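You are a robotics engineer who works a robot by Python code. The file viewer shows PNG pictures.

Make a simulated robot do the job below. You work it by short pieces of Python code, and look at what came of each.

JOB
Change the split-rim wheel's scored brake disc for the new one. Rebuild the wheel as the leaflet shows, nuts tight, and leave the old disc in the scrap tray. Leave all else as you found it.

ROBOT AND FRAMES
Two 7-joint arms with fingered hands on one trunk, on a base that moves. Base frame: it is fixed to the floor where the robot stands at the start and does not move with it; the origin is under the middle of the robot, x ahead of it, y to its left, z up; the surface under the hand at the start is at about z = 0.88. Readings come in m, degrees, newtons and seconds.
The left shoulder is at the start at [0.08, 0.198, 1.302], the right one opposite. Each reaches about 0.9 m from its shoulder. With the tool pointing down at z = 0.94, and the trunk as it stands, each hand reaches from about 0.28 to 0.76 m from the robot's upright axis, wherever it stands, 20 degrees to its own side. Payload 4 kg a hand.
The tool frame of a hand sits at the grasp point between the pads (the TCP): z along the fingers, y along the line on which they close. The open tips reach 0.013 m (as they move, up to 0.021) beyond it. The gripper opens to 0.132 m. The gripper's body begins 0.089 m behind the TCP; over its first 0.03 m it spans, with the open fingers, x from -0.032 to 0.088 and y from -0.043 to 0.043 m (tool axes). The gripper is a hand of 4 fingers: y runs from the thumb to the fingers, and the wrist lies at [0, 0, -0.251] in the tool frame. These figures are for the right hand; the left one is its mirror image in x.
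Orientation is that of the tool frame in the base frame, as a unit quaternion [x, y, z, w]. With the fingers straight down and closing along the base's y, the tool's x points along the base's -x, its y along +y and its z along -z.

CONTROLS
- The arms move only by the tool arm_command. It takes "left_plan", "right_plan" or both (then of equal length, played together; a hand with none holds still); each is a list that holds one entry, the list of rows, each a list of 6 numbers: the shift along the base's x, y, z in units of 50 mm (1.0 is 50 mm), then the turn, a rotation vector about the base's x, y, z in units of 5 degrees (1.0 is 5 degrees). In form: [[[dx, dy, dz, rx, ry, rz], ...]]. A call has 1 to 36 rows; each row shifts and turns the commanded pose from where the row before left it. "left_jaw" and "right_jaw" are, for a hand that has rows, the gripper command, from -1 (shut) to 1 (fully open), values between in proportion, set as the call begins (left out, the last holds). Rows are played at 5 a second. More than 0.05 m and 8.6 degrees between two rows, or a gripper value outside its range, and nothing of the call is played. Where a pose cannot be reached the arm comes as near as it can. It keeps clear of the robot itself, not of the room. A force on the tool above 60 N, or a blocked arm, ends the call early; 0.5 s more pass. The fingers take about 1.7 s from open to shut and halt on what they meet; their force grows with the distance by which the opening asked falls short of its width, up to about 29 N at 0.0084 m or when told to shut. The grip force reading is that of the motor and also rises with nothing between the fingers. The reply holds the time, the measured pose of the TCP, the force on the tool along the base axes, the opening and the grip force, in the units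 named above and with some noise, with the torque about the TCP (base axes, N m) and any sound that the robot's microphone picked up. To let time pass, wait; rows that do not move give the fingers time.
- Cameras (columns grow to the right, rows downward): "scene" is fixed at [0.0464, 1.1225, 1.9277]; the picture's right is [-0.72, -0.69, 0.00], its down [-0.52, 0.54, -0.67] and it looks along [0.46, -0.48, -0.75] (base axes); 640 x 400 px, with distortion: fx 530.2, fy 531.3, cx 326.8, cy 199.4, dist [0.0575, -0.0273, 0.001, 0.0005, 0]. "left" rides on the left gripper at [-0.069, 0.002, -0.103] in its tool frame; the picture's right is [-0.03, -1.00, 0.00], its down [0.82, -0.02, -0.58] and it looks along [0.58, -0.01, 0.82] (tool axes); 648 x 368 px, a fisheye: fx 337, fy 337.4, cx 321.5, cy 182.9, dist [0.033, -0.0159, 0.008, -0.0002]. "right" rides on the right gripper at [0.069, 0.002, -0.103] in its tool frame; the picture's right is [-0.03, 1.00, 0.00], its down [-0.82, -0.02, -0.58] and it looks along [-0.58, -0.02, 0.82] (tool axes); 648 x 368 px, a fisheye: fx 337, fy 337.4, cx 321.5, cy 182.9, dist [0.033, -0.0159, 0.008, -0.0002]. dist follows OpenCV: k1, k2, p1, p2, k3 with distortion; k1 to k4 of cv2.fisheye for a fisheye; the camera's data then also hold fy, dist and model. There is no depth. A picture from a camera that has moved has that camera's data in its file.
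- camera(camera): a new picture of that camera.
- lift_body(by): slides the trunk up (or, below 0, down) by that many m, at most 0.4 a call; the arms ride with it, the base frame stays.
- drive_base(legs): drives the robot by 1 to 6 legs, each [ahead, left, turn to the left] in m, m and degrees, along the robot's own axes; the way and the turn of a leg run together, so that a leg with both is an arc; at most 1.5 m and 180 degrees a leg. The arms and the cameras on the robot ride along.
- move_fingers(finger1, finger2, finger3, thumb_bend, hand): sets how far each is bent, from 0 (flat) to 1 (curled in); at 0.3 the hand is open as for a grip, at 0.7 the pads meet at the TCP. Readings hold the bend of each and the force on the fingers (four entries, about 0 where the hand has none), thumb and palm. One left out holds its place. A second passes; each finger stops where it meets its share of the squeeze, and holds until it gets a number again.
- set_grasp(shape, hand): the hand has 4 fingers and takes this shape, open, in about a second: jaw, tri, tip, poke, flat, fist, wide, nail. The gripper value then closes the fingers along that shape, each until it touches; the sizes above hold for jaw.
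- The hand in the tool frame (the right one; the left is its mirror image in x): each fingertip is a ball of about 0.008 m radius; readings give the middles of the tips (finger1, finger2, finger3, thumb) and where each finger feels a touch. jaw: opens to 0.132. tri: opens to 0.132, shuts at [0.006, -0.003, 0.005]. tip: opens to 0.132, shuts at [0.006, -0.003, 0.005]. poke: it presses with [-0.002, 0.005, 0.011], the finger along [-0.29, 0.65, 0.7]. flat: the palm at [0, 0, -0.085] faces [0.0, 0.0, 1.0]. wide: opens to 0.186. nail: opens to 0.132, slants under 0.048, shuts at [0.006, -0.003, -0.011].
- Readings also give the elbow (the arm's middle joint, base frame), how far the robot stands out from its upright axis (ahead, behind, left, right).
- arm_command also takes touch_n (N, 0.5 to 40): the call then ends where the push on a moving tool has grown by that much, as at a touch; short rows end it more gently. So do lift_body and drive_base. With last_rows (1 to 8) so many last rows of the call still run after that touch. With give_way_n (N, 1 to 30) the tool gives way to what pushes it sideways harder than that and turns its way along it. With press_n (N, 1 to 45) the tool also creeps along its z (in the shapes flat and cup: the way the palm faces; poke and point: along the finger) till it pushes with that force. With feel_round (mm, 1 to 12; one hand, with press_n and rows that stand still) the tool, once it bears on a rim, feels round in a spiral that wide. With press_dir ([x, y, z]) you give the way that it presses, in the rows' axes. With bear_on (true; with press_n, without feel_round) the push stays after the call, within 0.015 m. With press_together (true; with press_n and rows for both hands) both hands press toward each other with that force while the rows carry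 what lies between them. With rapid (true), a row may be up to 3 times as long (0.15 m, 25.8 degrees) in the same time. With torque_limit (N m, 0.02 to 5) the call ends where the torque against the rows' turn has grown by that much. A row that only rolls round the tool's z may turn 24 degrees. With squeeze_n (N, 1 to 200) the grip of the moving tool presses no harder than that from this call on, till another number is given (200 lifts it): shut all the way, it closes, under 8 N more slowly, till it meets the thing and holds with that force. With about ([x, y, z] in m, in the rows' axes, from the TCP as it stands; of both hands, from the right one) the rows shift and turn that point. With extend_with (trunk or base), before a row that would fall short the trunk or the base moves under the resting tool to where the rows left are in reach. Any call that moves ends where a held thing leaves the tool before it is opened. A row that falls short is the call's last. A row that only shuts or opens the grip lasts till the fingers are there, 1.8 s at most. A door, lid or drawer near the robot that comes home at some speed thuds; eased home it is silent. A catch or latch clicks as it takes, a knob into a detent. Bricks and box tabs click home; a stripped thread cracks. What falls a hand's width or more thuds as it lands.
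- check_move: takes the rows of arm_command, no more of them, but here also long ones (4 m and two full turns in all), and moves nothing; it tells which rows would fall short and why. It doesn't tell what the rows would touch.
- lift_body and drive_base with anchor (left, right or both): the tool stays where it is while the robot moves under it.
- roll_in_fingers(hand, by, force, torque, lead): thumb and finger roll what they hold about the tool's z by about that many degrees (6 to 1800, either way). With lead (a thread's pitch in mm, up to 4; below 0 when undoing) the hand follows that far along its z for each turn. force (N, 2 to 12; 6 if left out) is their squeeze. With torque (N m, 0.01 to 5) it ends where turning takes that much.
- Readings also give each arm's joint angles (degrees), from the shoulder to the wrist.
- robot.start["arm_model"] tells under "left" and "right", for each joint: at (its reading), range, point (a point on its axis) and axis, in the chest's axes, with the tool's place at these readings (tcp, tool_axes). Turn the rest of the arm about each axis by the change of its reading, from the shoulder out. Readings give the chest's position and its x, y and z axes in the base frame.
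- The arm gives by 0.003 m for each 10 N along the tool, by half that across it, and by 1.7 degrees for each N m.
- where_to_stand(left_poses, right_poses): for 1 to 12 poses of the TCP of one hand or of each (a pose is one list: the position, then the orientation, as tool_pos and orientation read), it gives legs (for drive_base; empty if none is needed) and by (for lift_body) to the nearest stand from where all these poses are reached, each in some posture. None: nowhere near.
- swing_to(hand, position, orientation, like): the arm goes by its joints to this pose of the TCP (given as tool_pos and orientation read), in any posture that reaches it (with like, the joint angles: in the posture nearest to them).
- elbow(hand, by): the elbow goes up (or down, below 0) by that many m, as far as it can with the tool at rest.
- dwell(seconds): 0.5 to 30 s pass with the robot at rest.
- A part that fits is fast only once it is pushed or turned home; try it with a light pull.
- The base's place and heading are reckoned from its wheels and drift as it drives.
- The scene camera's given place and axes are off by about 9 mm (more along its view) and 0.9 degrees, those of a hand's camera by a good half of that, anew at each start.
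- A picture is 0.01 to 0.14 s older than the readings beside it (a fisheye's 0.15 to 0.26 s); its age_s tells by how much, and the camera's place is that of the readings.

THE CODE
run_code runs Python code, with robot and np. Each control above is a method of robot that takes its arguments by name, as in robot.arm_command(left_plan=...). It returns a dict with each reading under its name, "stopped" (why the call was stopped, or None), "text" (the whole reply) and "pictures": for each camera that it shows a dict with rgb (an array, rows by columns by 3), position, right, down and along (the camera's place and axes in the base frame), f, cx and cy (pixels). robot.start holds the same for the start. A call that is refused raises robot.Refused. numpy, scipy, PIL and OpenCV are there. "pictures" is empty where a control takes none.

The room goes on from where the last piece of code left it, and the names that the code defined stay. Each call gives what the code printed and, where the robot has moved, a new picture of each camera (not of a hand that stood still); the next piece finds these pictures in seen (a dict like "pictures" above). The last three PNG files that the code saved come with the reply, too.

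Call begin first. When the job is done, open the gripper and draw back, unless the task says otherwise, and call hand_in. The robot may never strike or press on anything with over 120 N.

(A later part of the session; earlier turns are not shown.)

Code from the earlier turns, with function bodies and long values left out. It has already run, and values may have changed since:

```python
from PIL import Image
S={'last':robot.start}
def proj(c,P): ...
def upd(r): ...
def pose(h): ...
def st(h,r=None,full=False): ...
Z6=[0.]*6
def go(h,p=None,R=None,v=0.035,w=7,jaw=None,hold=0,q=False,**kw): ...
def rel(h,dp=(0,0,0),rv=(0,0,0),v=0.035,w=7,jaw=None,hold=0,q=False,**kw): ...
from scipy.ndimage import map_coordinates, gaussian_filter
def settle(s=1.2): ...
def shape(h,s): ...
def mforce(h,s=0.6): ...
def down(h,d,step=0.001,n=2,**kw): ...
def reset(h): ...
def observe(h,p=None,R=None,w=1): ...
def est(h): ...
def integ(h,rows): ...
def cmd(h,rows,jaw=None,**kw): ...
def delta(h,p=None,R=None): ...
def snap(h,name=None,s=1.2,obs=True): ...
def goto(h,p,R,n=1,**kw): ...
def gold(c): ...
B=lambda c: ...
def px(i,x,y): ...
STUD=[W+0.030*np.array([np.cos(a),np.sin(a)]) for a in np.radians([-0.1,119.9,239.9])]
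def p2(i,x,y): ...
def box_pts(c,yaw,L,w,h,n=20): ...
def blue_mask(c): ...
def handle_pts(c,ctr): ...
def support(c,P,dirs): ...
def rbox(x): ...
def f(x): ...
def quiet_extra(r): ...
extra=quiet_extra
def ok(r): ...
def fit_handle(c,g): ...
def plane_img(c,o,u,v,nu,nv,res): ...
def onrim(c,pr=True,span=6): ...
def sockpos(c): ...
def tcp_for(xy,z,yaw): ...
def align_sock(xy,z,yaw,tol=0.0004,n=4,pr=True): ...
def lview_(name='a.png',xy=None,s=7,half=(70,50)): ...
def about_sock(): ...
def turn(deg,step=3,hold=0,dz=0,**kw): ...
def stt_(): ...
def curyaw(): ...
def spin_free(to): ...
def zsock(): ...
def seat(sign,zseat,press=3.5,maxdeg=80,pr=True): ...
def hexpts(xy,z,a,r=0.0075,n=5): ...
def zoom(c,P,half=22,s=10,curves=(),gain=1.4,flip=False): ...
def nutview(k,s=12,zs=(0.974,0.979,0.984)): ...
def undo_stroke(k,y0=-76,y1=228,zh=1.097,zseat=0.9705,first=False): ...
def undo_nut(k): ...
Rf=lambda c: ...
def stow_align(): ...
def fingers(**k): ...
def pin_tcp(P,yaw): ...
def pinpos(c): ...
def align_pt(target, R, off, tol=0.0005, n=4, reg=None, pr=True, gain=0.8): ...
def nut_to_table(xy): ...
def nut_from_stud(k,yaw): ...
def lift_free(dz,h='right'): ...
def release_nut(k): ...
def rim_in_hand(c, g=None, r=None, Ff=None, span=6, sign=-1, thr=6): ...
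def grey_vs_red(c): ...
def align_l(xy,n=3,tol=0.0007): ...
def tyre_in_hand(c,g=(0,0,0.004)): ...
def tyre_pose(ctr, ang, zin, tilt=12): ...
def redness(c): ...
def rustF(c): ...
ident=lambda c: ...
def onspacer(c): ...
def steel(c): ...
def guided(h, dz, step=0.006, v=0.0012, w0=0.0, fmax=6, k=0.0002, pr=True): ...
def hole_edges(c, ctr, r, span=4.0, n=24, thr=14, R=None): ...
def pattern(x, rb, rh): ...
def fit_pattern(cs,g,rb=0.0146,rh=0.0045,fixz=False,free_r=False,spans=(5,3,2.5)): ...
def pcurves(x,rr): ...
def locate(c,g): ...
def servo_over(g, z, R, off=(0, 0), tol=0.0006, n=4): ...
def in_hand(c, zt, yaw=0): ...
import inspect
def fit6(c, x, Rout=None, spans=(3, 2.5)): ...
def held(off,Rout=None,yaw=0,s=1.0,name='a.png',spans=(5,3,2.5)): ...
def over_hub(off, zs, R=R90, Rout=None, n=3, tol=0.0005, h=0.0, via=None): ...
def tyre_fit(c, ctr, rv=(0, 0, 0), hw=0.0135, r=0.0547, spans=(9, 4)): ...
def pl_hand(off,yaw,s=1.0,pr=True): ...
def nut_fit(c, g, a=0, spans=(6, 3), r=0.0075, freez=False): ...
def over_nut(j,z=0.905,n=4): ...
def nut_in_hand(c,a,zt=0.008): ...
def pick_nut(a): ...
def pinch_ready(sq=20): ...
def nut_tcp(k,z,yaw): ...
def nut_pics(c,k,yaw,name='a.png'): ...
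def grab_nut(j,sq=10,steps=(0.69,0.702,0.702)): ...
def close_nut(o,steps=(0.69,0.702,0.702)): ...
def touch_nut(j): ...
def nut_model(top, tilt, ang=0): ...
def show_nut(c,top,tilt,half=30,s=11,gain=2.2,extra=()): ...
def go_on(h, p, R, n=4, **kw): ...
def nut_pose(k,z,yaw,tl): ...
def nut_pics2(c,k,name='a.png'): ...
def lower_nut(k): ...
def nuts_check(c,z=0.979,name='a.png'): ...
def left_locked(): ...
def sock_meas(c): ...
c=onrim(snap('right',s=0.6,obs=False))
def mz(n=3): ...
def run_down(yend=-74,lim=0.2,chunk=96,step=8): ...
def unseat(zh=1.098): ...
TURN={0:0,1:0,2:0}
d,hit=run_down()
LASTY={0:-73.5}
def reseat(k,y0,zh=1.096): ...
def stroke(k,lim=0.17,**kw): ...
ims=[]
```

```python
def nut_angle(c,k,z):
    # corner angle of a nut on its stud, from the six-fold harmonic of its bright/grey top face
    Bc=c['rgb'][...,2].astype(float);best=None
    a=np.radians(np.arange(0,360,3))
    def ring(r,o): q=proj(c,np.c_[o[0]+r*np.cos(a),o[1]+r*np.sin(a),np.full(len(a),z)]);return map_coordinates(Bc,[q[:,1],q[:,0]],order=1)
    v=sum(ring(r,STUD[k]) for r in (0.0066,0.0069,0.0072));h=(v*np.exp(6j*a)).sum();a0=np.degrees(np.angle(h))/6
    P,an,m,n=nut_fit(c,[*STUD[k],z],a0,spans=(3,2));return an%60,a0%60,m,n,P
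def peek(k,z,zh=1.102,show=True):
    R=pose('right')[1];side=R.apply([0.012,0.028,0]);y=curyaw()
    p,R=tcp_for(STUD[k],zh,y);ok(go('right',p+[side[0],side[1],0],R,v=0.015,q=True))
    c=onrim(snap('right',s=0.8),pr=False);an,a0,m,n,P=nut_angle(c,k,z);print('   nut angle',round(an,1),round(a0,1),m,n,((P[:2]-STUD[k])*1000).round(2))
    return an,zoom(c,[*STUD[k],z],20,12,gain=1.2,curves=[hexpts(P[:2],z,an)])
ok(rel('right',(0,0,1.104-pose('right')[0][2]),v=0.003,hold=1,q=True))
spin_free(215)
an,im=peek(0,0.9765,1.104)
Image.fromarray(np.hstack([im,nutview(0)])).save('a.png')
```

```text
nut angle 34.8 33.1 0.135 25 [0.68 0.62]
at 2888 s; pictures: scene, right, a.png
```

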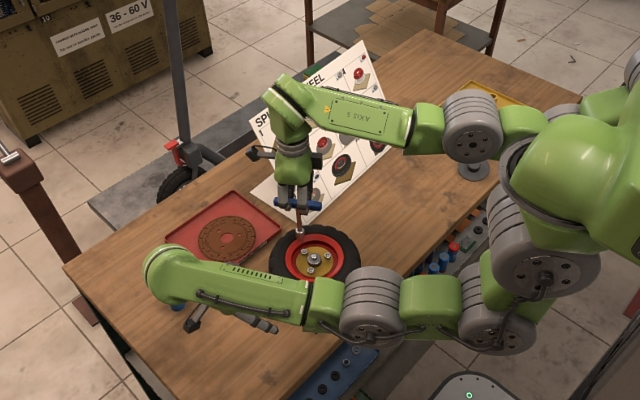

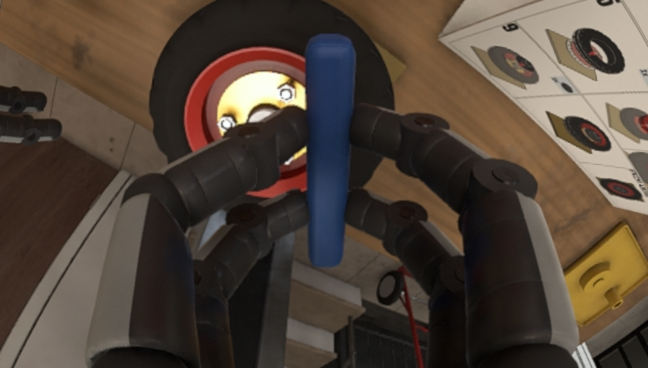

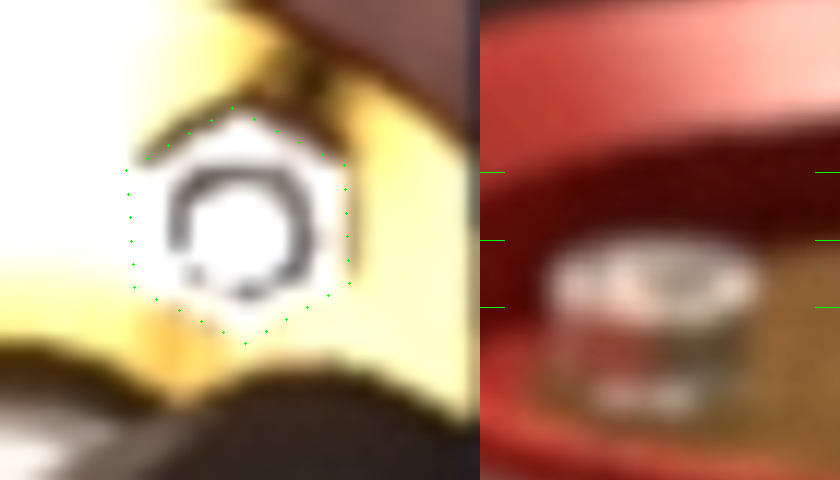

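```python
def reseat(k,y0,zh=1.094):
    spin_free(y0);align_sock(STUD[k],zh,y0,tol=0.0005,n=5,pr=False)
    r=cmd('right',[[0,0,-0.0012/0.05,0,0,0]]*20,touch_n=2.5)
    if zsock()>0.9705:
        print('   not down at first:',round(zsock(),4))
        r=cmd('right',[Z6]*5,press_n=4,feel_round=2);print('   after feeling',round(zsock(),4),r['stopped'])
    return zsock()<=0.9705
def top_yaw(y):
    while y+60<=229: y+=60
    while y>229: y-=60
    return y
def stroke(k,lim=0.17,y0=None,**kw):
    y0=top_yaw(LASTY[k]+3 if y0 is None else y0)
    if not reseat(k,y0):
        ok(rel('right',(0,0,1.102-pose('right')[0][2]),v=0.003,hold=1,q=True));spin_free(60)
        an,im=peek(k,0.9785-TURN[k]/360*0.00125)
        if not reseat(k,top_yaw(an-30)): raise RuntimeError('not seated')
    d,hit=run_down(lim=lim,**kw);TURN[k]+=d;LASTY[k]=curyaw();print(k,'turned',round(d),'total',round(TURN[k]),hit)
    if not hit: unseat(1.102)
    return hit
TURN[0]+=44
ims=[]
hit=stroke(0,y0=5)
if not hit:
    ims.append(nutview(0));an,im=peek(0,0.9785-TURN[0]/360*0.00125);print('expected',(LASTY[0]+30)%60);ims.append(im)
    hit=stroke(0,y0=an-30)
    if not hit: ims.append(nutview(0))
    Image.fromarray(np.hstack(ims)).save('a.png')
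```

```text
> stopped in row 15 (right hand): the force on the tool changed by as much as was asked; the commanded pose now lies on the row's line, as far along as the tool got
    89:0.02/0.9675 -8:0.02/0.9681 -74:0.0/0.9689 [0.7, -0.4, 0.9]
0 turned 259 total 889 False
   nut angle 18.8 19.7 0.105 30 [0.25 0.4 ]
expected 16.099744538496267
   > stopped in row 15 (right hand): the force on the tool changed by as much as was asked; the commanded pose now lies on the row's line, as far along as the tool got
    133:0.05/0.9680 37:0.0/0.9679 -59:0.05/0.9689 -74:0.02/0.9689 [0.4, 0.9, 0.7]
0 turned 303 total 1191 False
at 2945 s; pictures: scene, right, a.png
```

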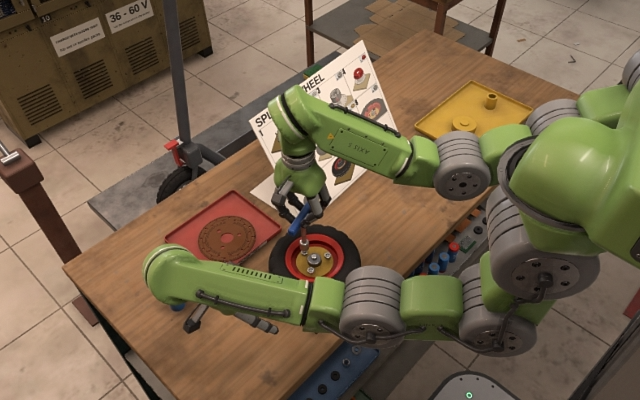

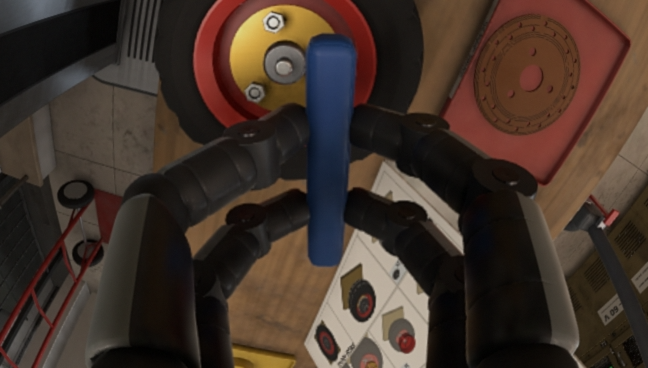

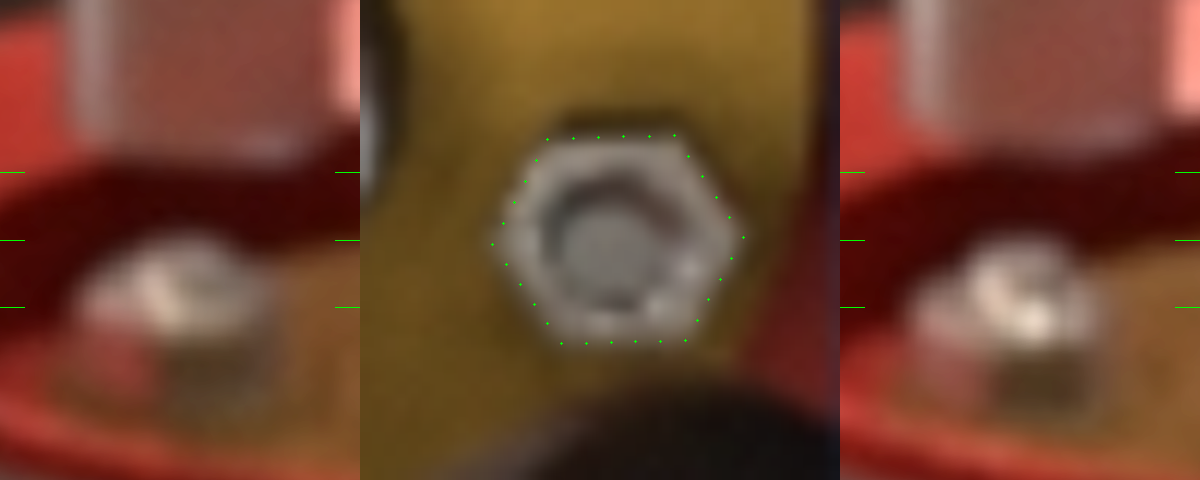

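```python
def creep(k,tmax,step=8,maxdeg=300,lim=0.15,n=2):
    log=[];ys=curyaw();t=0
    while curyaw()>-72 and ys-curyaw()<maxdeg:
        r=turn(-step,step/2,hold=1,press_n=2.0,torque_limit=lim)
        m=[r['right_moment'][2]]+[cmd('right',[Z6])['right_moment'][2] for i in range(n-1)];t=float(np.mean(m))
        log.append(f"{TURN[k]+ys-curyaw():.0f}:{t:.3f}")
        if r['stopped']: log.append('STOP '+r['stopped'][:100]);break
        if 'sound' in r['text'].lower() or 'crack' in r['text'].lower(): log.append(r['text'][-200:])
        if t>tmax: break
    TURN[k]+=ys-curyaw();LASTY[k]=curyaw();print(' '.join(log),'| yaw',round(curyaw(),1),'zs',round(zsock(),4),r['right_wrist_force']);return t
assert reseat(0,top_yaw(LASTY[0]+3))
t=creep(0,0.09,step=10)
```

```text
> stopped in row 14 (right hand): the force on the tool changed by as much as was asked; the commanded pose now lies on the row's line, as far along as the tool got
1201:-0.020 1211:-0.015 1221:0.050 1231:0.010 1241:0.015 1251:0.000 1261:0.025 1271:0.030 1281:0.015 1291:0.030 1301:0.005 1311:0.020 1321:0.020 1331:0.020 1341:0.010 1351:0.055 1361:0.000 1371:0.050 1381:0.045 1391:0.040 1401:0.060 1411:0.085 1421:0.110 | yaw -1.3 zs 0.9666 [0.4, 0.2, 0.4]
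at 2988 s; pictures: scene, right
```

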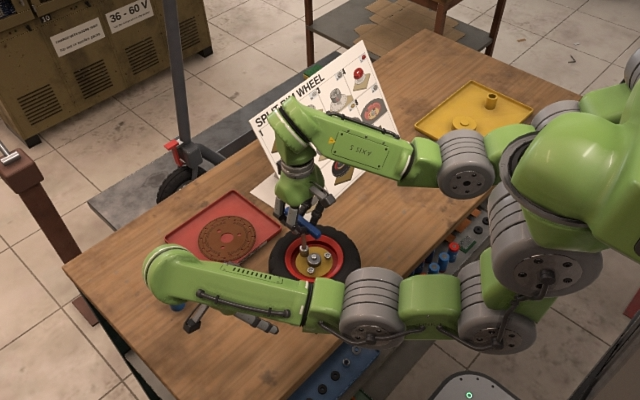

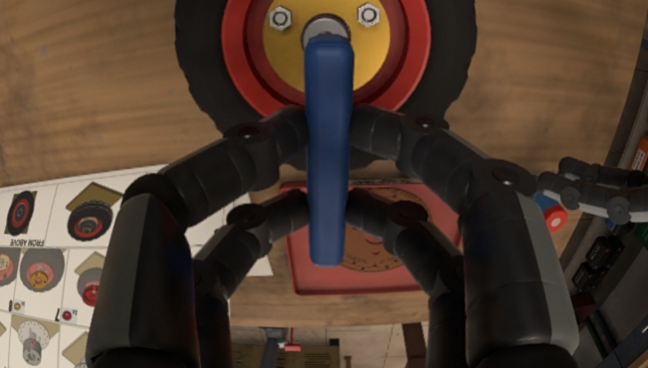

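```python
unseat(1.106)
def to_stud(k,z=1.106):
    p,R=tcp_for(STUD[k],z,curyaw());ok(go('right',p,R,v=0.015,q=True))
to_stud(1)
an,im=peek(1,0.9785,1.106);ims=[im]
hit=stroke(1,y0=an-30)
if not hit:
    ims.append(nutview(1));an,im=peek(1,0.9785-TURN[1]/360*0.00125);print('expected',(LASTY[1]+33)%60);ims.append(im)
Image.fromarray(np.hstack(ims)).save('a.png')
```

```text
nut angle 0.6 59.2 0.173 30 [ 0.16 -0.57]
   > stopped in row 14 (right hand): the force on the tool changed by as much as was asked; the commanded pose now lies on the row's line, as far along as the tool got
    114:0.0/0.9677 18:0.04/0.9681 -74:0.01/0.9670 [0.4, 0.0, 1.3]
1 turned 284 total 284 False
   nut angle 17.8 18.5 0.123 30 [ 0.25 -0.33]
expected 18.687251687757808
at 3025 s; pictures: scene, right, a.png
```

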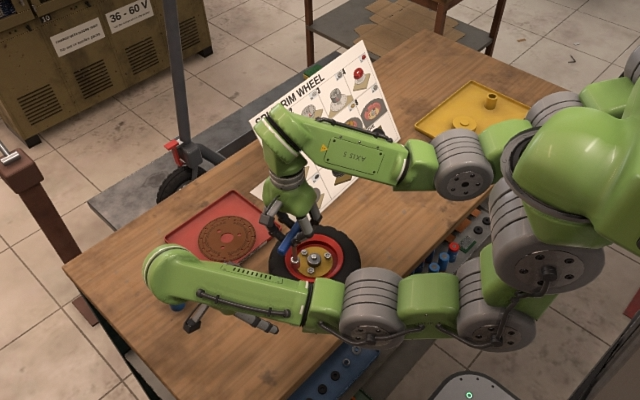

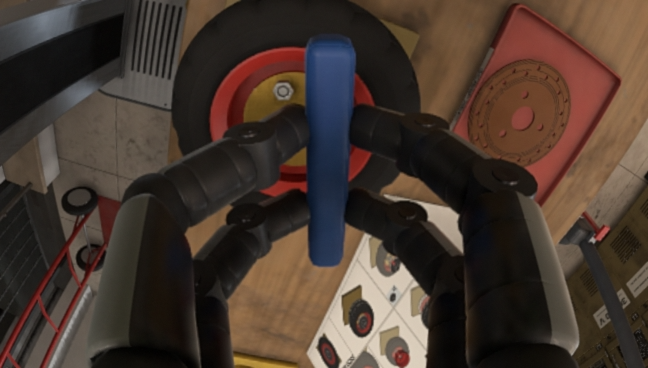

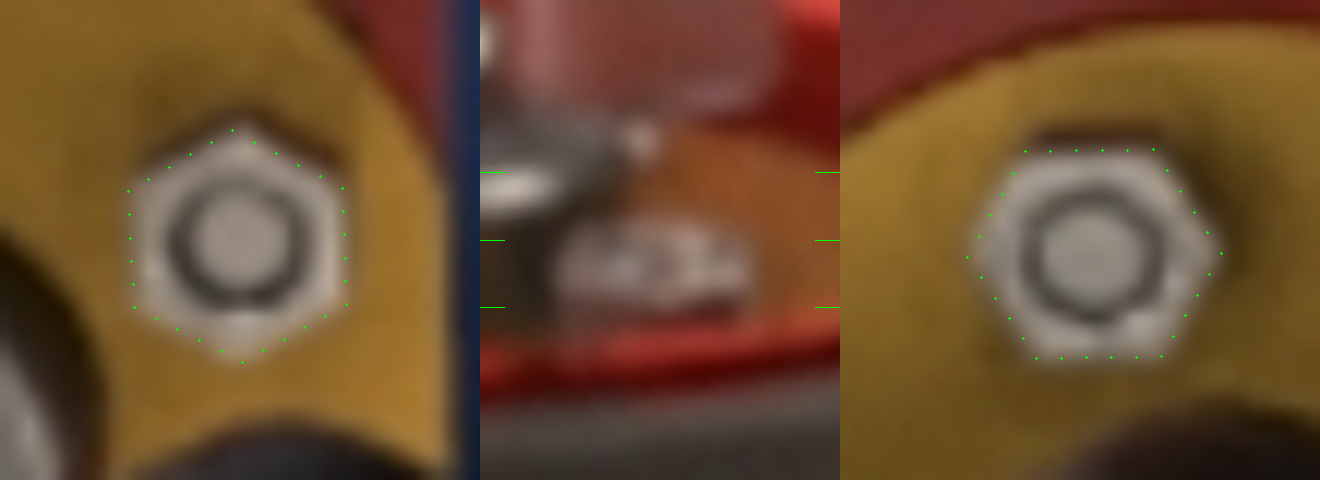

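```python
ims=[]
for i in range(3):
    hit=stroke(1)
    if hit: break
    ims.append(nutview(1))
Image.fromarray(np.hstack(ims)).save('a.png')
if not hit:
    assert reseat(1,top_yaw(LASTY[1]+3))
    y=curyaw();r=turn(-(1320-TURN[1]),8,press_n=2.0,torque_limit=0.15);TURN[1]+=y-curyaw();print(r['stopped'],TURN[1])
    t=creep(1,0.09,step=10)
```

```text
> stopped in row 16 (right hand): the force on the tool changed by as much as was asked; the commanded pose now lies on the row's line, as far along as the tool got
    133:-0.02/0.9694 37:0.02/0.9693 -59:0.04/0.9683 -74:0.0/0.9683 [1.6, -0.3, 1.0]
1 turned 303 total 587 False
   > stopped in row 15 (right hand): the force on the tool changed by as much as was asked; the commanded pose now lies on the row's line, as far along as the tool got
    73:0.0/0.9692 -23:-0.01/0.9695 -74:0.02/0.9697 [0.6, 0.9, 0.6]
1 turned 243 total 830 False
   > stopped in row 14 (right hand): the force on the tool changed by as much as was asked; the commanded pose now lies on the row's line, as far along as the tool got
    133:0.05/0.9689 37:0.03/0.9679 -59:0.04/0.9689 -74:0.01/0.9690 [1.0, 1.4, 0.8]
1 turned 303 total 1133 False
   > stopped in row 15 (right hand): the force on the tool changed by as much as was asked; the commanded pose now lies on the row's line, as far along as the tool got
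None 1320.1387479451002
1330:0.035 1340:0.025 1350:0.010 1360:0.025 1370:0.065 1380:0.040 | yaw -77.5 zs 0.9689 [-0.3, 0.3, 0.4]
at 3134 s; pictures: scene, right, a.png
```

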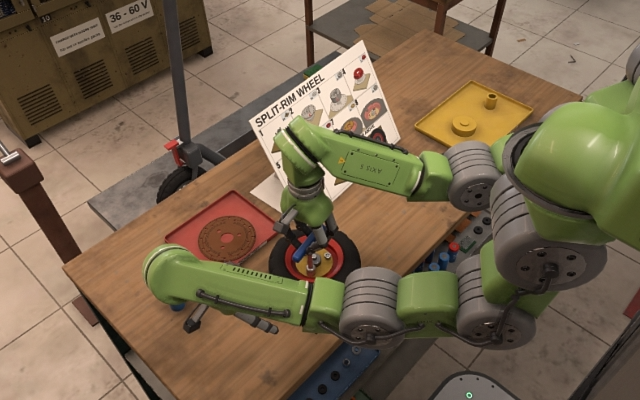

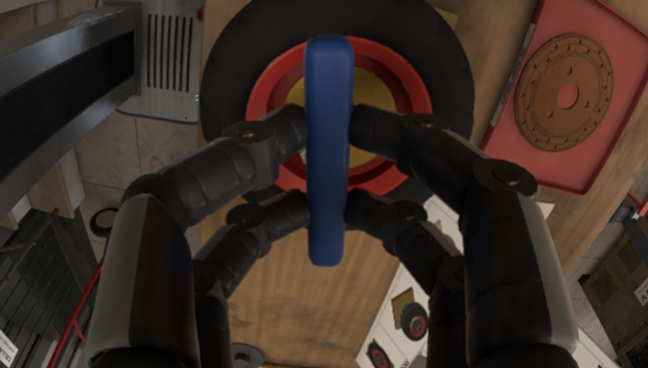

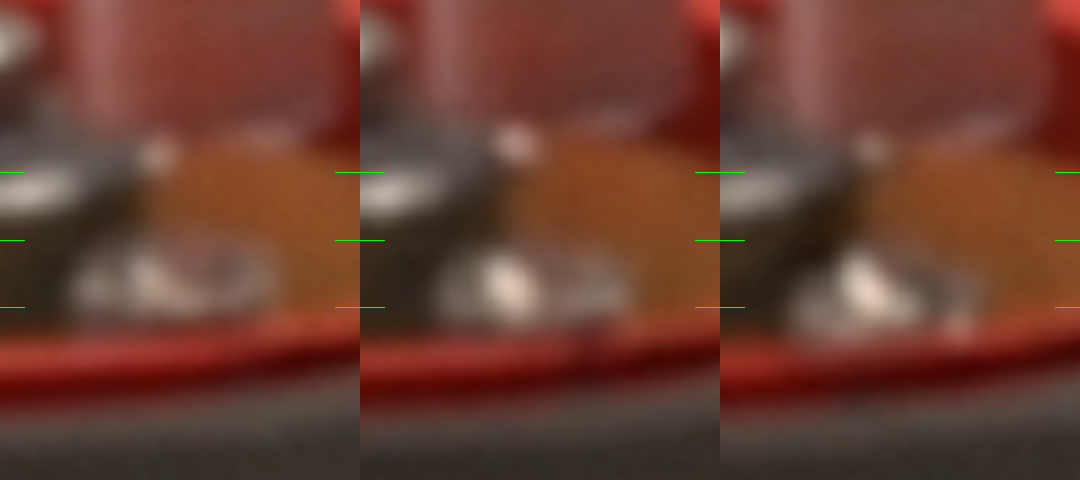

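```python
unseat(1.106);to_stud(2)
an,im=peek(2,0.9785,1.106);ims=[im]
hit=stroke(2,y0=an-30)
for i in range(3):
    if hit: break
    ims.append(nutview(2));hit=stroke(2)
if not hit: ims.append(nutview(2))
Image.fromarray(np.hstack(ims)).save('a.png')
```

```text
nut angle 57.7 58.9 0.111 30 [0.59 0.05]
   > stopped in row 4 (right hand): the force on the tool changed by as much as was asked; the commanded pose now lies on the row's line, as far along as the tool got
   not down at first: 0.9792
   > the right tool went since the first touch: [0.0026, -0.001, -0.0108]
   > stopped in row 5 (right hand): it sank and bears again, or is held from two sides; the commanded pose is now the measured one
   after feeling 0.9688 stopped in row 5 (right hand): it sank and bears again, or is held from two sides; the commanded pose is now the measured one
    112:0.01/0.9675 16:0.02/0.9679 -74:-0.03/0.9681 [-1.3, 1.0, 0.5]
2 turned 282 total 282 False
   > stopped in row 14 (right hand): the force on the tool changed by as much as was asked; the commanded pose now lies on the row's line, as far along as the tool got
    133:0.05/0.9681 37:0.03/0.9677 -59:0.03/0.9690 -73:0.02/0.9690 [1.0, 0.9, 1.2]
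2 turned 303 total 584 False
   > stopped in row 14 (right hand): the force on the tool changed by as much as was asked; the commanded pose now lies on the row's line, as far along as the tool got
    74:0.05/0.9694 -22:0.04/0.9690 -74:0.03/0.9682 [0.2, -0.7, 1.7]
2 turned 244 total 828 False
   > stopped in row 15 (right hand): the force on the tool changed by as much as was asked; the commanded pose now lies on the row's line, as far along as the tool got
    133:0.03/0.9685 37:0.06/0.9689 -59:0.04/0.9676 -74:0.02/0.9676 [-0.1, 0.2, 0.6]
2 turned 303 total 1131 False
at 3260 s; pictures: scene, right, a.png
```

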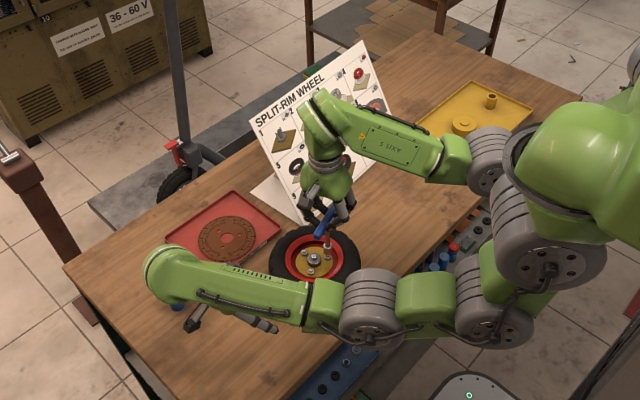

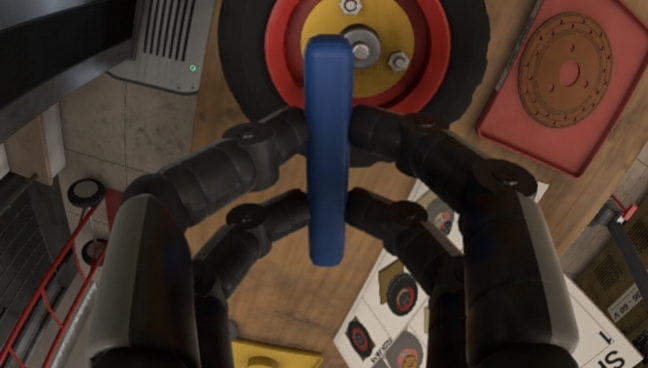

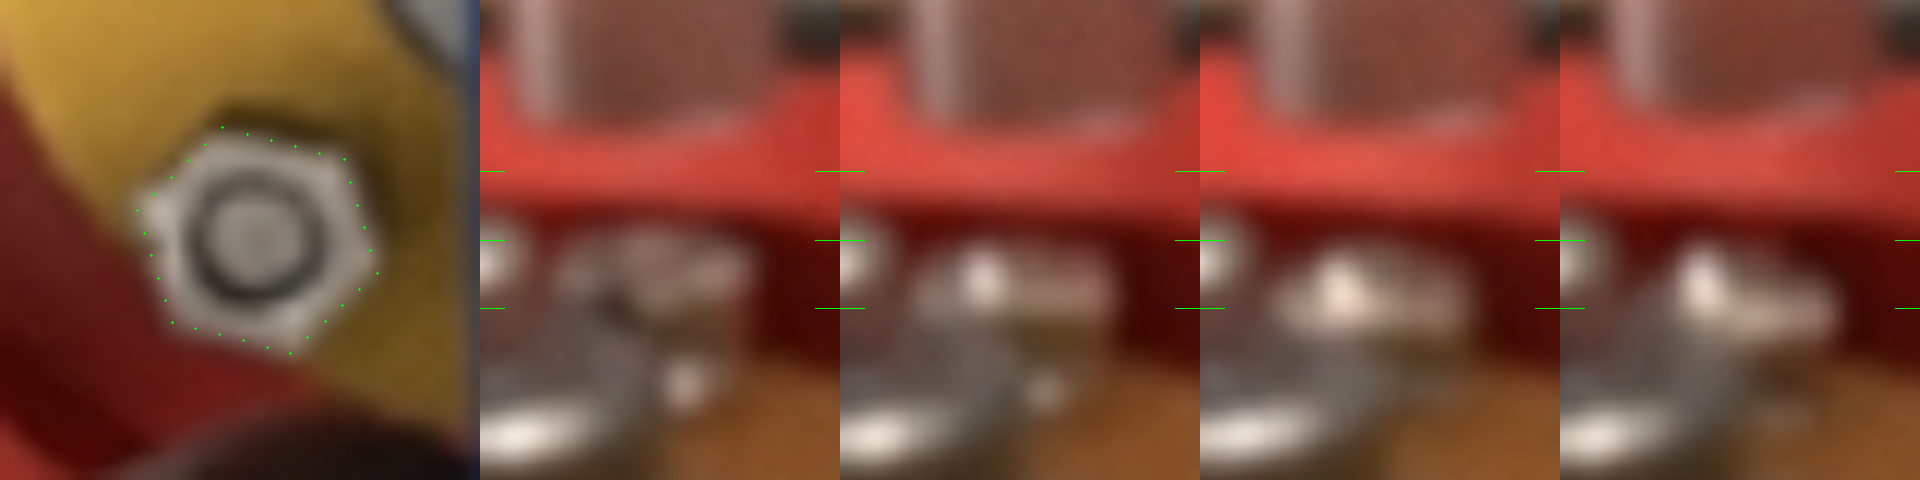

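```python
TURN[2]=1121
assert reseat(2,top_yaw(LASTY[2]+3))
y=curyaw();r=turn(-215,8,press_n=2.0,torque_limit=0.15);TURN[2]+=y-curyaw()-3;LASTY[2]=curyaw();print(r['stopped'],TURN[2],curyaw())
unseat(1.098)
y0=LASTY[2]+3
while y0+60<=150: y0+=60
assert reseat(2,y0)
TURN[2]-=3
t=creep(2,0.2,step=8,maxdeg=112,lim=0.15,n=5)
print(S['last']['text'][-600:])
```

```text
> stopped in row 16 (right hand): the force on the tool changed by as much as was asked; the commanded pose now lies on the row's line, as far along as the tool got
None 1333.2395213259078 13.894821315294715
   > stopped in row 9 (right hand): the force on the tool changed by as much as was asked; the commanded pose now lies on the row's line, as far along as the tool got
   not down at first: 0.9745
   > the right tool went since the first touch: [0.0015, -0.0004, -0.0062]
   > stopped in row 5 (right hand): it sank and bears again, or is held from two sides; the commanded pose is now the measured one
   after feeling 0.9688 stopped in row 5 (right hand): it sank and bears again, or is held from two sides; the commanded pose is now the measured one
1338:0.034 1346:0.038 1354:0.044 1362:0.048 1370:0.070 1378:0.080 1386:0.070 1394:0.094 1402:0.104 1410:0.114 1418:0.108 1426:0.132 1434:0.158 1442:0.168 1450:0.160 | yaw 17.1 zs 0.9693 [-0.1, -0.5, 0.5]
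0041], [0.0179, -0.0126, 0.0044]]
right_touch: [[0.0179, 0.0088, 0.0039], [-0.0173, 0.007, 0.0036], [-0.0182, -0.0095, 0.0035], [0.0174, -0.0082, 0.004]]
right_joint angles: [-43.8, 22.0, 45.4, 45.5, 118.9, 148.7, 55.0]
right_elbow: [0.3073, 0.424, 1.2466]
right joints allow a turn about the tool's z of: [130.0, -240.0]
trunk travel left (down, up): [-0.843, -0.003]
robot x, y, heading: [0.0596, 0.464, -0.8]
stands out: [0.565, 0.275, 0.543, 0.291]
chest position: [0.0637, 0.4666, 1.4327]
chest axes: [[0.9999, -0.0125, -0.0023], [0.0125, 0.9999, -0.0019], [0.0023, 0.0018, 1.0]]
stops so far: 1
at 3329 s; pictures: scene, right
```

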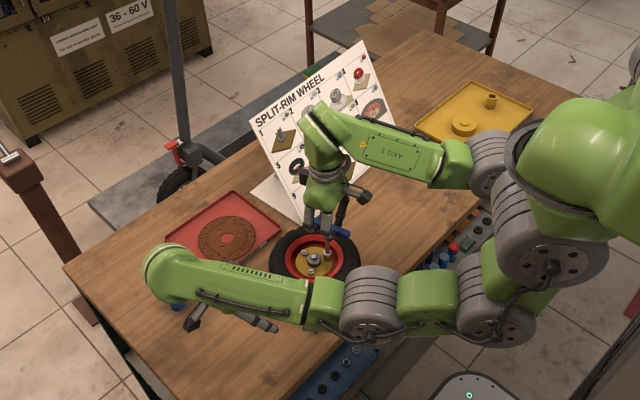

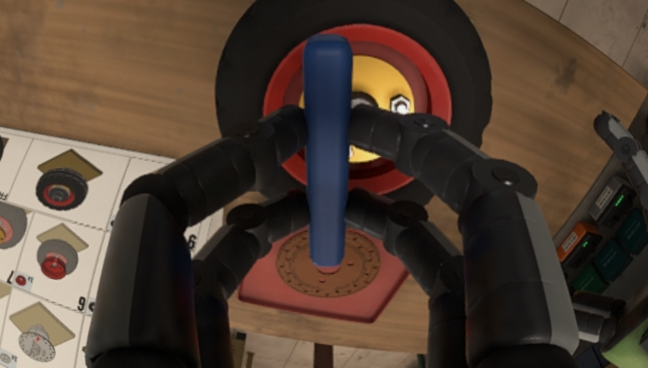

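```python
t=creep(2,0.26,step=4,maxdeg=36,lim=0.12,n=5)
print([l for l in S['last']['text'].split('\n') if 'sound' in l or 'hear' in l])
```

```text
> stopped in row 3 (right hand): the torque grew by the amount asked; the commanded pose is now the measured one
1454:0.184 1458:0.226 1462:0.194 1466:0.194 1470:0.212 1474:0.198 1478:0.216 1482:0.224 1486:0.256 1488:0.118 STOP stopped in row 3 (right hand): the torque grew by the amount asked; the commanded pose is now the me | yaw -21.3 zs 0.9687 [-1.4, 0.9, 0.6]
[]
at 3351 s; pictures: scene, right
```

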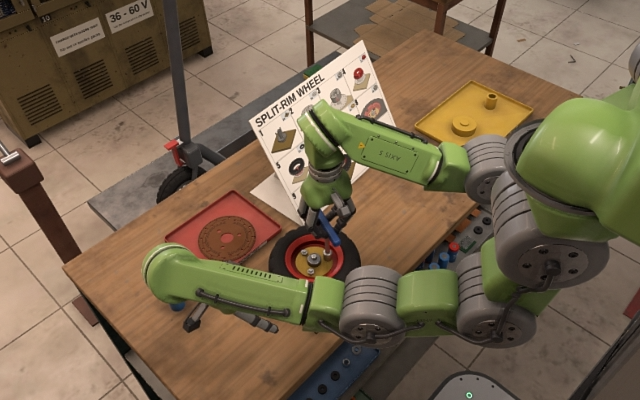

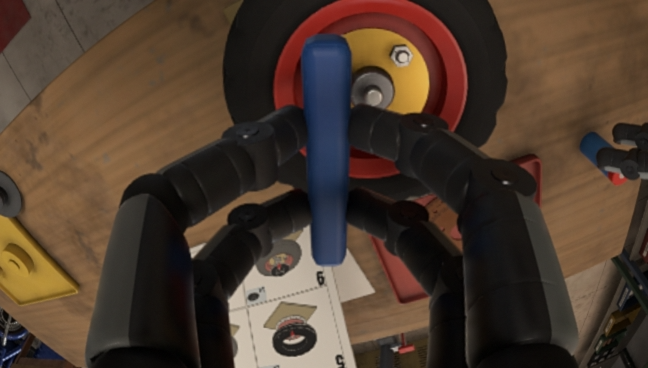

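```python
def firm(k,tmax=0.33,step=1.0,nmax=12,n=4):
    log=[];ys=curyaw()
    for i in range(nmax):
        r=turn(-step,step,hold=2);t=float(np.mean([r['right_moment'][2]]+[cmd('right',[Z6])['right_moment'][2] for j in range(n-1)]))
        log.append(f"{curyaw():.1f}:{t:.3f}")
        if r['stopped'] or t>tmax: break
    TURN[k]+=ys-curyaw();LASTY[k]=curyaw();print(' '.join(log),r['stopped'],round(TURN[k]));return t
t=firm(2)
```

```text
-22.1:0.213 -23.1:0.250 -24.1:0.220 -25.1:0.265 -26.1:0.242 -27.1:0.242 -28.1:0.240 -29.3:0.240 -30.1:0.268 -31.1:0.268 -32.2:0.270 -33.0:0.278 None 1500
at 3371 s; pictures: scene, right
```

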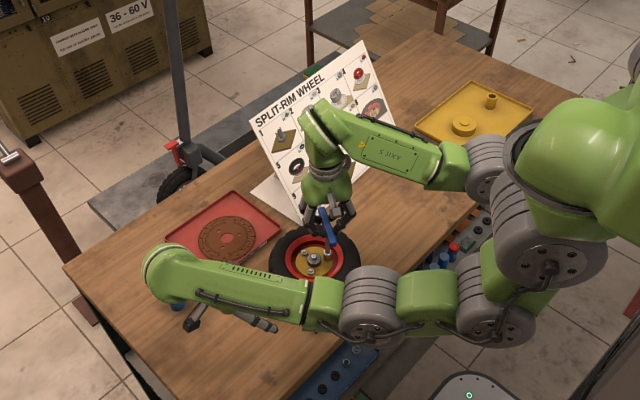

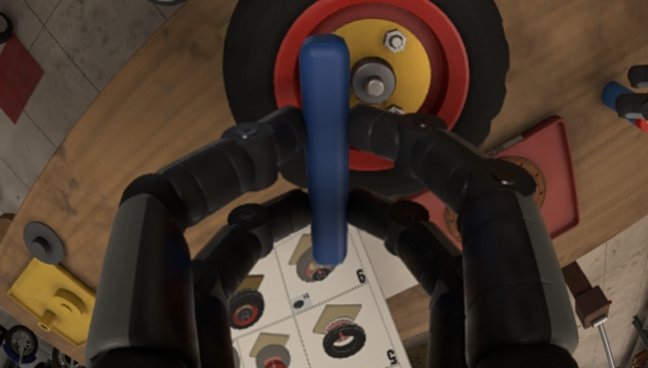

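```python
yt=curyaw();log=[]
for i in range(8):
    r=turn(3,1.5,hold=1);t=float(np.mean([r['right_moment'][2]]+[cmd('right',[Z6])['right_moment'][2] for j in range(3)]));log.append(f"{curyaw():.1f}:{t:.3f}")
print(' '.join(log));log=[]
while curyaw()>yt+0.7:
    r=turn(-min(3,curyaw()-yt),1.5,hold=1);t=float(np.mean([r['right_moment'][2]]+[cmd('right',[Z6])['right_moment'][2] for j in range(3)]));log.append(f"{curyaw():.1f}:{t:.3f}")
    if t>0.4: break
print(' '.join(log));LASTY[2]=curyaw();st('right')
```

```text
-30.4:0.055 -27.5:0.010 -24.7:0.010 -21.6:0.005 -18.8:-0.122 -15.4:-0.137 -12.5:-0.198 -9.4:-0.195
-12.5:0.007 -15.4:0.010 -18.3:-0.013 -21.2:0.045 -24.3:0.210 -27.4:0.250 -30.6:0.227 -32.8:0.263
t=3400 R p=[0.5251 0.6262 1.0822] yaw=-32.8 z=[-0.004  0.001 -1.   ] F=[-0.3, 0.5, -3.0] M=[0.04, 0.04, 0.3] gap=0.0141 grip=28.6 ff=[24.4, 29.9, 25.1, 0.0, 29.2, 0.0]
at 3400 s; pictures: scene
```

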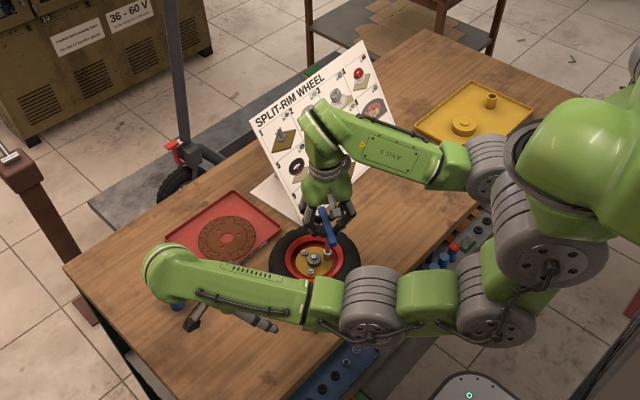

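```python
def unseat2(zh=1.104):
    turn(5,2.5,hold=1)
    return ok(rel('right',(0,0,zh-pose('right')[0][2]),v=0.003,hold=1,q=True))
unseat2()
an,im=peek(2,0.974,1.106);ims=[im]
to_stud(0)
an,im=peek(0,0.974,1.106);ims.append(im)
Image.fromarray(np.hstack(ims)).save('a.png')
y0=an-30
while y0+60<=140: y0+=60
TURN[0]=1440-(an%60)-4
assert reseat(0,y0)
t=creep(0,0.235,step=8,maxdeg=90,lim=0.25,n=4)
```

```text
nut angle 3.9 4.2 0.116 30 [0.09 0.45]
   nut angle 32.0 34.3 0.099 30 [-0.07  0.38]
   > stopped in row 11 (right hand): the force on the tool changed by as much as was asked; the commanded pose now lies on the row's line, as far along as the tool got
1412:0.083 1420:0.103 1428:0.110 1436:0.130 1444:0.140 1452:0.140 1460:0.165 1467:0.160 1475:0.185 1483:0.188 1492:0.240 | yaw 34.4 zs 0.9678 [0.8, -0.7, 0.5]
at 3438 s; pictures: scene, right, a.png
```

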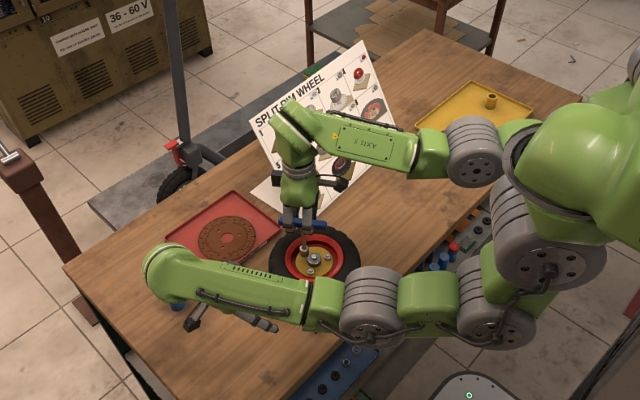

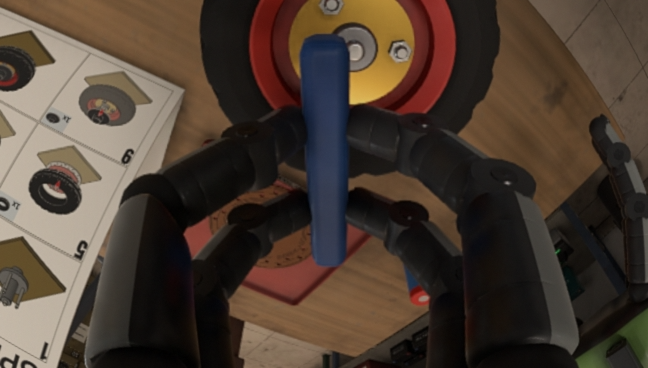

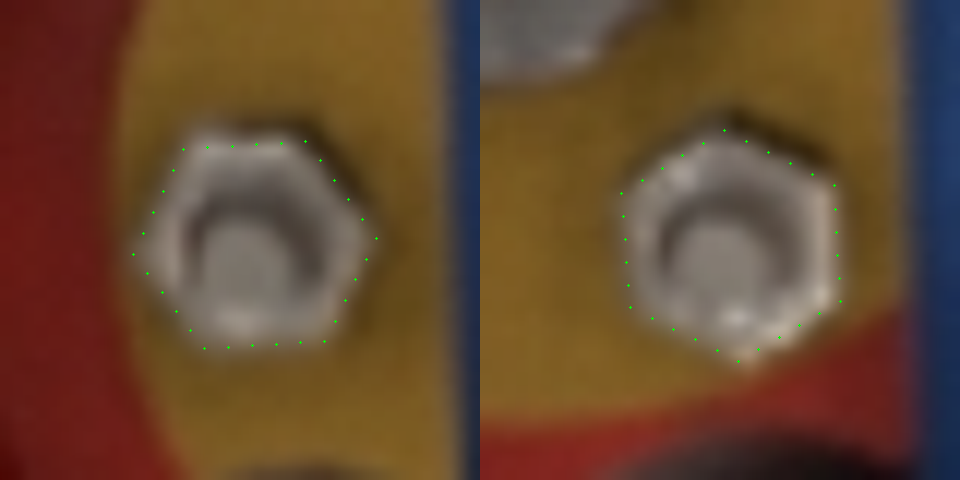

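```python
t=creep(0,0.262,step=4,maxdeg=30,lim=0.25,n=6)
unseat2()
an,im=peek(0,0.974,1.106);ims=[im]
to_stud(1)
an,im=peek(1,0.974,1.106);ims.append(im)
Image.fromarray(np.hstack(ims)).save('a.png')
y0=an-30
while y0+60<=170: y0+=60
TURN[1]=1380-(an%60)-4
assert reseat(1,y0)
y=curyaw();r=turn(-70,4,press_n=2.0,torque_limit=0.25);TURN[1]+=y-curyaw();print(r['stopped'],TURN[1],r['right_moment'])
t=creep(1,0.22,step=8,maxdeg=64,lim=0.25,n=4)
```

```text
1496:0.247 1499:0.227 1503:0.243 1507:0.255 1512:0.270 | yaw 14.5 zs 0.9686 [0.2, -0.3, 0.2]
   nut angle 51.6 51.7 0.179 30 [-0.12  0.1 ]
   nut angle 16.3 15.7 0.21 30 [ 0.06 -0.04]
   > stopped in row 16 (right hand): the force on the tool changed by as much as was asked; the commanded pose now lies on the row's line, as far along as the tool got
None 1429.555639856148 [-0.01, 0.03, 0.09]
1438:0.060 1446:0.103 1453:0.112 1461:0.125 1469:0.128 1478:0.168 1485:0.170 1493:0.173 1501:0.237 | yaw 24.6 zs 0.9683 [1.1, -0.8, 1.3]
at 3491 s; pictures: scene, right, a.png
```

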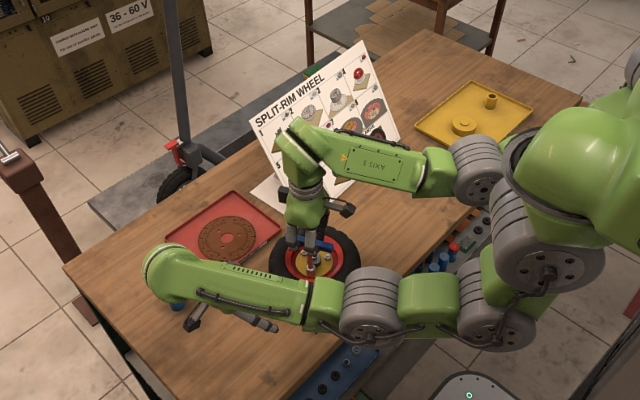

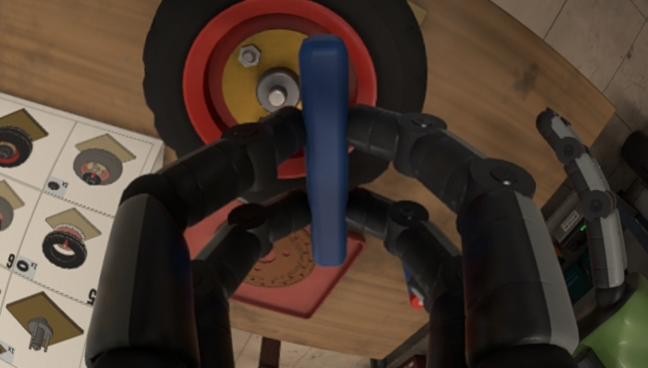

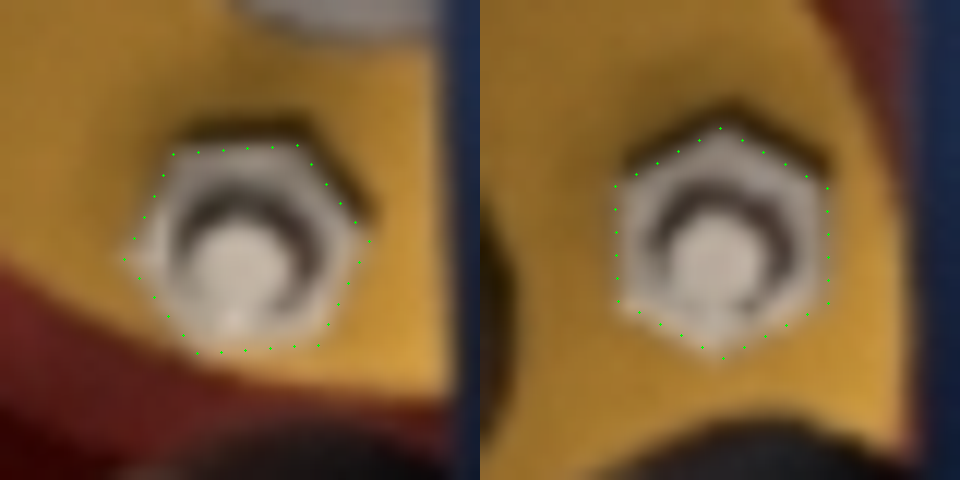

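```python
t=creep(1,0.268,step=4,maxdeg=44,lim=0.25,n=6)
print([l for l in S['last']['text'].split('\n') if 'sound' in l or 'hear' in l])
```

```text
1505:0.202 1509:0.252 1513:0.263 1517:0.283 | yaw 8.7 zs 0.9684 [0.7, -1.5, 1.7]
[]
at 3500 s; pictures: scene, right
```

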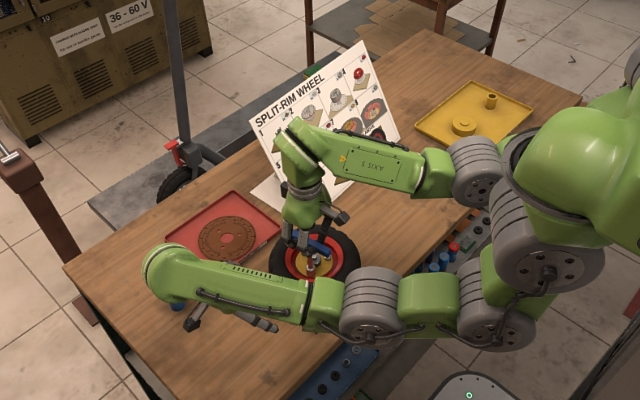

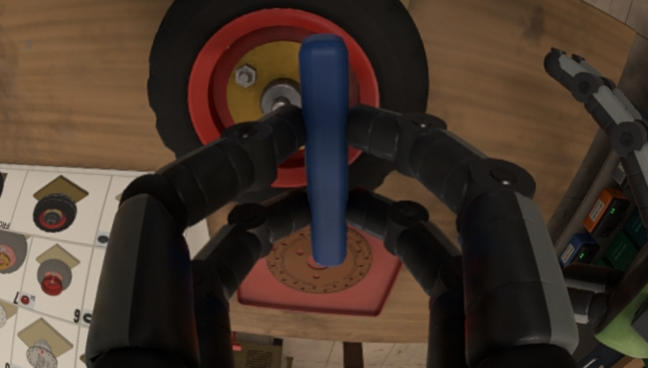

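```python
unseat2()
print(S.keys());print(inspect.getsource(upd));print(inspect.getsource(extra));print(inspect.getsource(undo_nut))
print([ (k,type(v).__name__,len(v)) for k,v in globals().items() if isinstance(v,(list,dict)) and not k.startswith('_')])
```

```text
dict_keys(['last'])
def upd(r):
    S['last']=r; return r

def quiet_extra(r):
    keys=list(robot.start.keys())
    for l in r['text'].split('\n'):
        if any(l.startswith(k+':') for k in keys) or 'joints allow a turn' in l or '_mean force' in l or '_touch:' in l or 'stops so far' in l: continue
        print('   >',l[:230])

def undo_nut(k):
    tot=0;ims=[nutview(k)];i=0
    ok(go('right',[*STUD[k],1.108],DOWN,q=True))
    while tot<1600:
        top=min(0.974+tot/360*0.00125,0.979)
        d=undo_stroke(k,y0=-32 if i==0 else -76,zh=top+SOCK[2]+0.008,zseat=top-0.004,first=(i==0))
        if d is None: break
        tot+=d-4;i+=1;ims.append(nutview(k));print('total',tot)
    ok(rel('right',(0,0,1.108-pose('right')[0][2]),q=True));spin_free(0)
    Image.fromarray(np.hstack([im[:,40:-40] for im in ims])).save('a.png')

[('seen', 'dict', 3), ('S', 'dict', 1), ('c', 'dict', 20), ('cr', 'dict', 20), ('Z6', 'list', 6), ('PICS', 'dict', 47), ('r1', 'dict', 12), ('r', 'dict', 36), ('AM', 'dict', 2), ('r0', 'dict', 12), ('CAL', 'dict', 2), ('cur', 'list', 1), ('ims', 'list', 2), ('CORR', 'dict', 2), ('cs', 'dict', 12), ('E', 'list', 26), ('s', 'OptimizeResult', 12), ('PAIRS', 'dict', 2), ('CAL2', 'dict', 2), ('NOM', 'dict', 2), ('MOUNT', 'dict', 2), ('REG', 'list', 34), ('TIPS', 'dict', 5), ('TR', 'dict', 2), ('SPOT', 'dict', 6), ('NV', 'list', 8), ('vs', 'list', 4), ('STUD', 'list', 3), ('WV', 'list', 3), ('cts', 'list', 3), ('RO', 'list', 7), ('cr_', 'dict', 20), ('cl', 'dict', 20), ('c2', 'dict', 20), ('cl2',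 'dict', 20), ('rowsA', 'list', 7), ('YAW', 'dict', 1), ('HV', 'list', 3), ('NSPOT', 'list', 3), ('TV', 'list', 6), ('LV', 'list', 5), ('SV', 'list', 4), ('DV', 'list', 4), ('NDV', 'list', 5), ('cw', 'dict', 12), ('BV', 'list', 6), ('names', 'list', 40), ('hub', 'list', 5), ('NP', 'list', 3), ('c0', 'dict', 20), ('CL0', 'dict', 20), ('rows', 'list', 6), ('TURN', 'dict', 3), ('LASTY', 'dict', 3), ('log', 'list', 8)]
at 3503 s; pictures: scene, right
```

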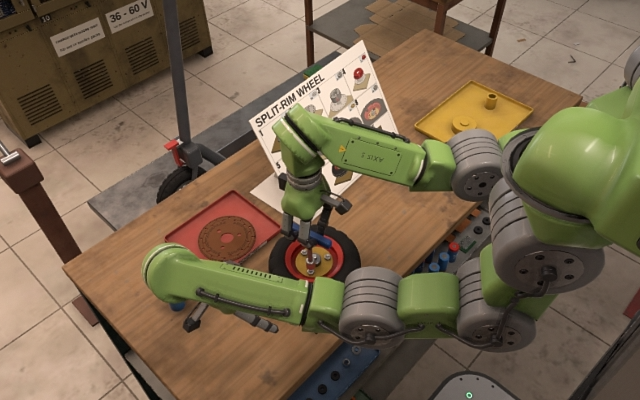

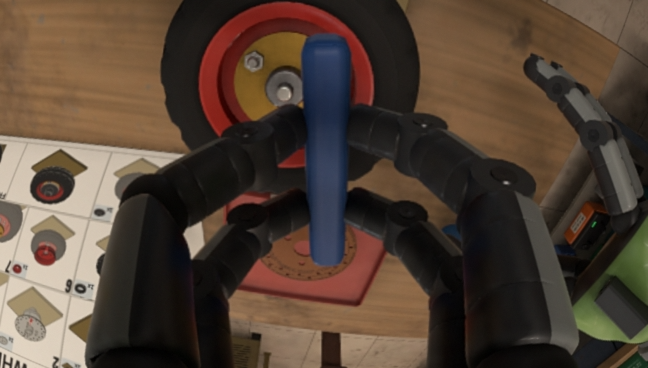

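```python
def second_pass(k,tmax=0.325):
    to_stud(k);spin_free(20)
    an,im=peek(k,0.974,1.106)
    y0=an-30
    while y0+60<=90: y0+=60
    assert reseat(k,y0)
    TURN[k]-=7
    t=creep(k,tmax,step=3,maxdeg=48,lim=0.4,n=6)
    unseat2();return t
t=second_pass(2)
```

```text
nut angle 3.3 6.4 0.093 30 [0.07 0.08]
   > stopped in row 16 (right hand): the force on the tool changed by as much as was asked; the commanded pose now lies on the row's line, as far along as the tool got
1496:0.015 1499:0.182 1502:0.225 1505:0.247 1508:0.253 1511:0.262 1514:0.267 1517:0.277 1520:0.280 1523:0.277 1525:0.305 1529:0.295 1531:0.292 1535:0.330 | yaw -8.4 zs 0.9691 [-0.1, 0.5, -0.3]
at 3553 s; pictures: scene, right
```

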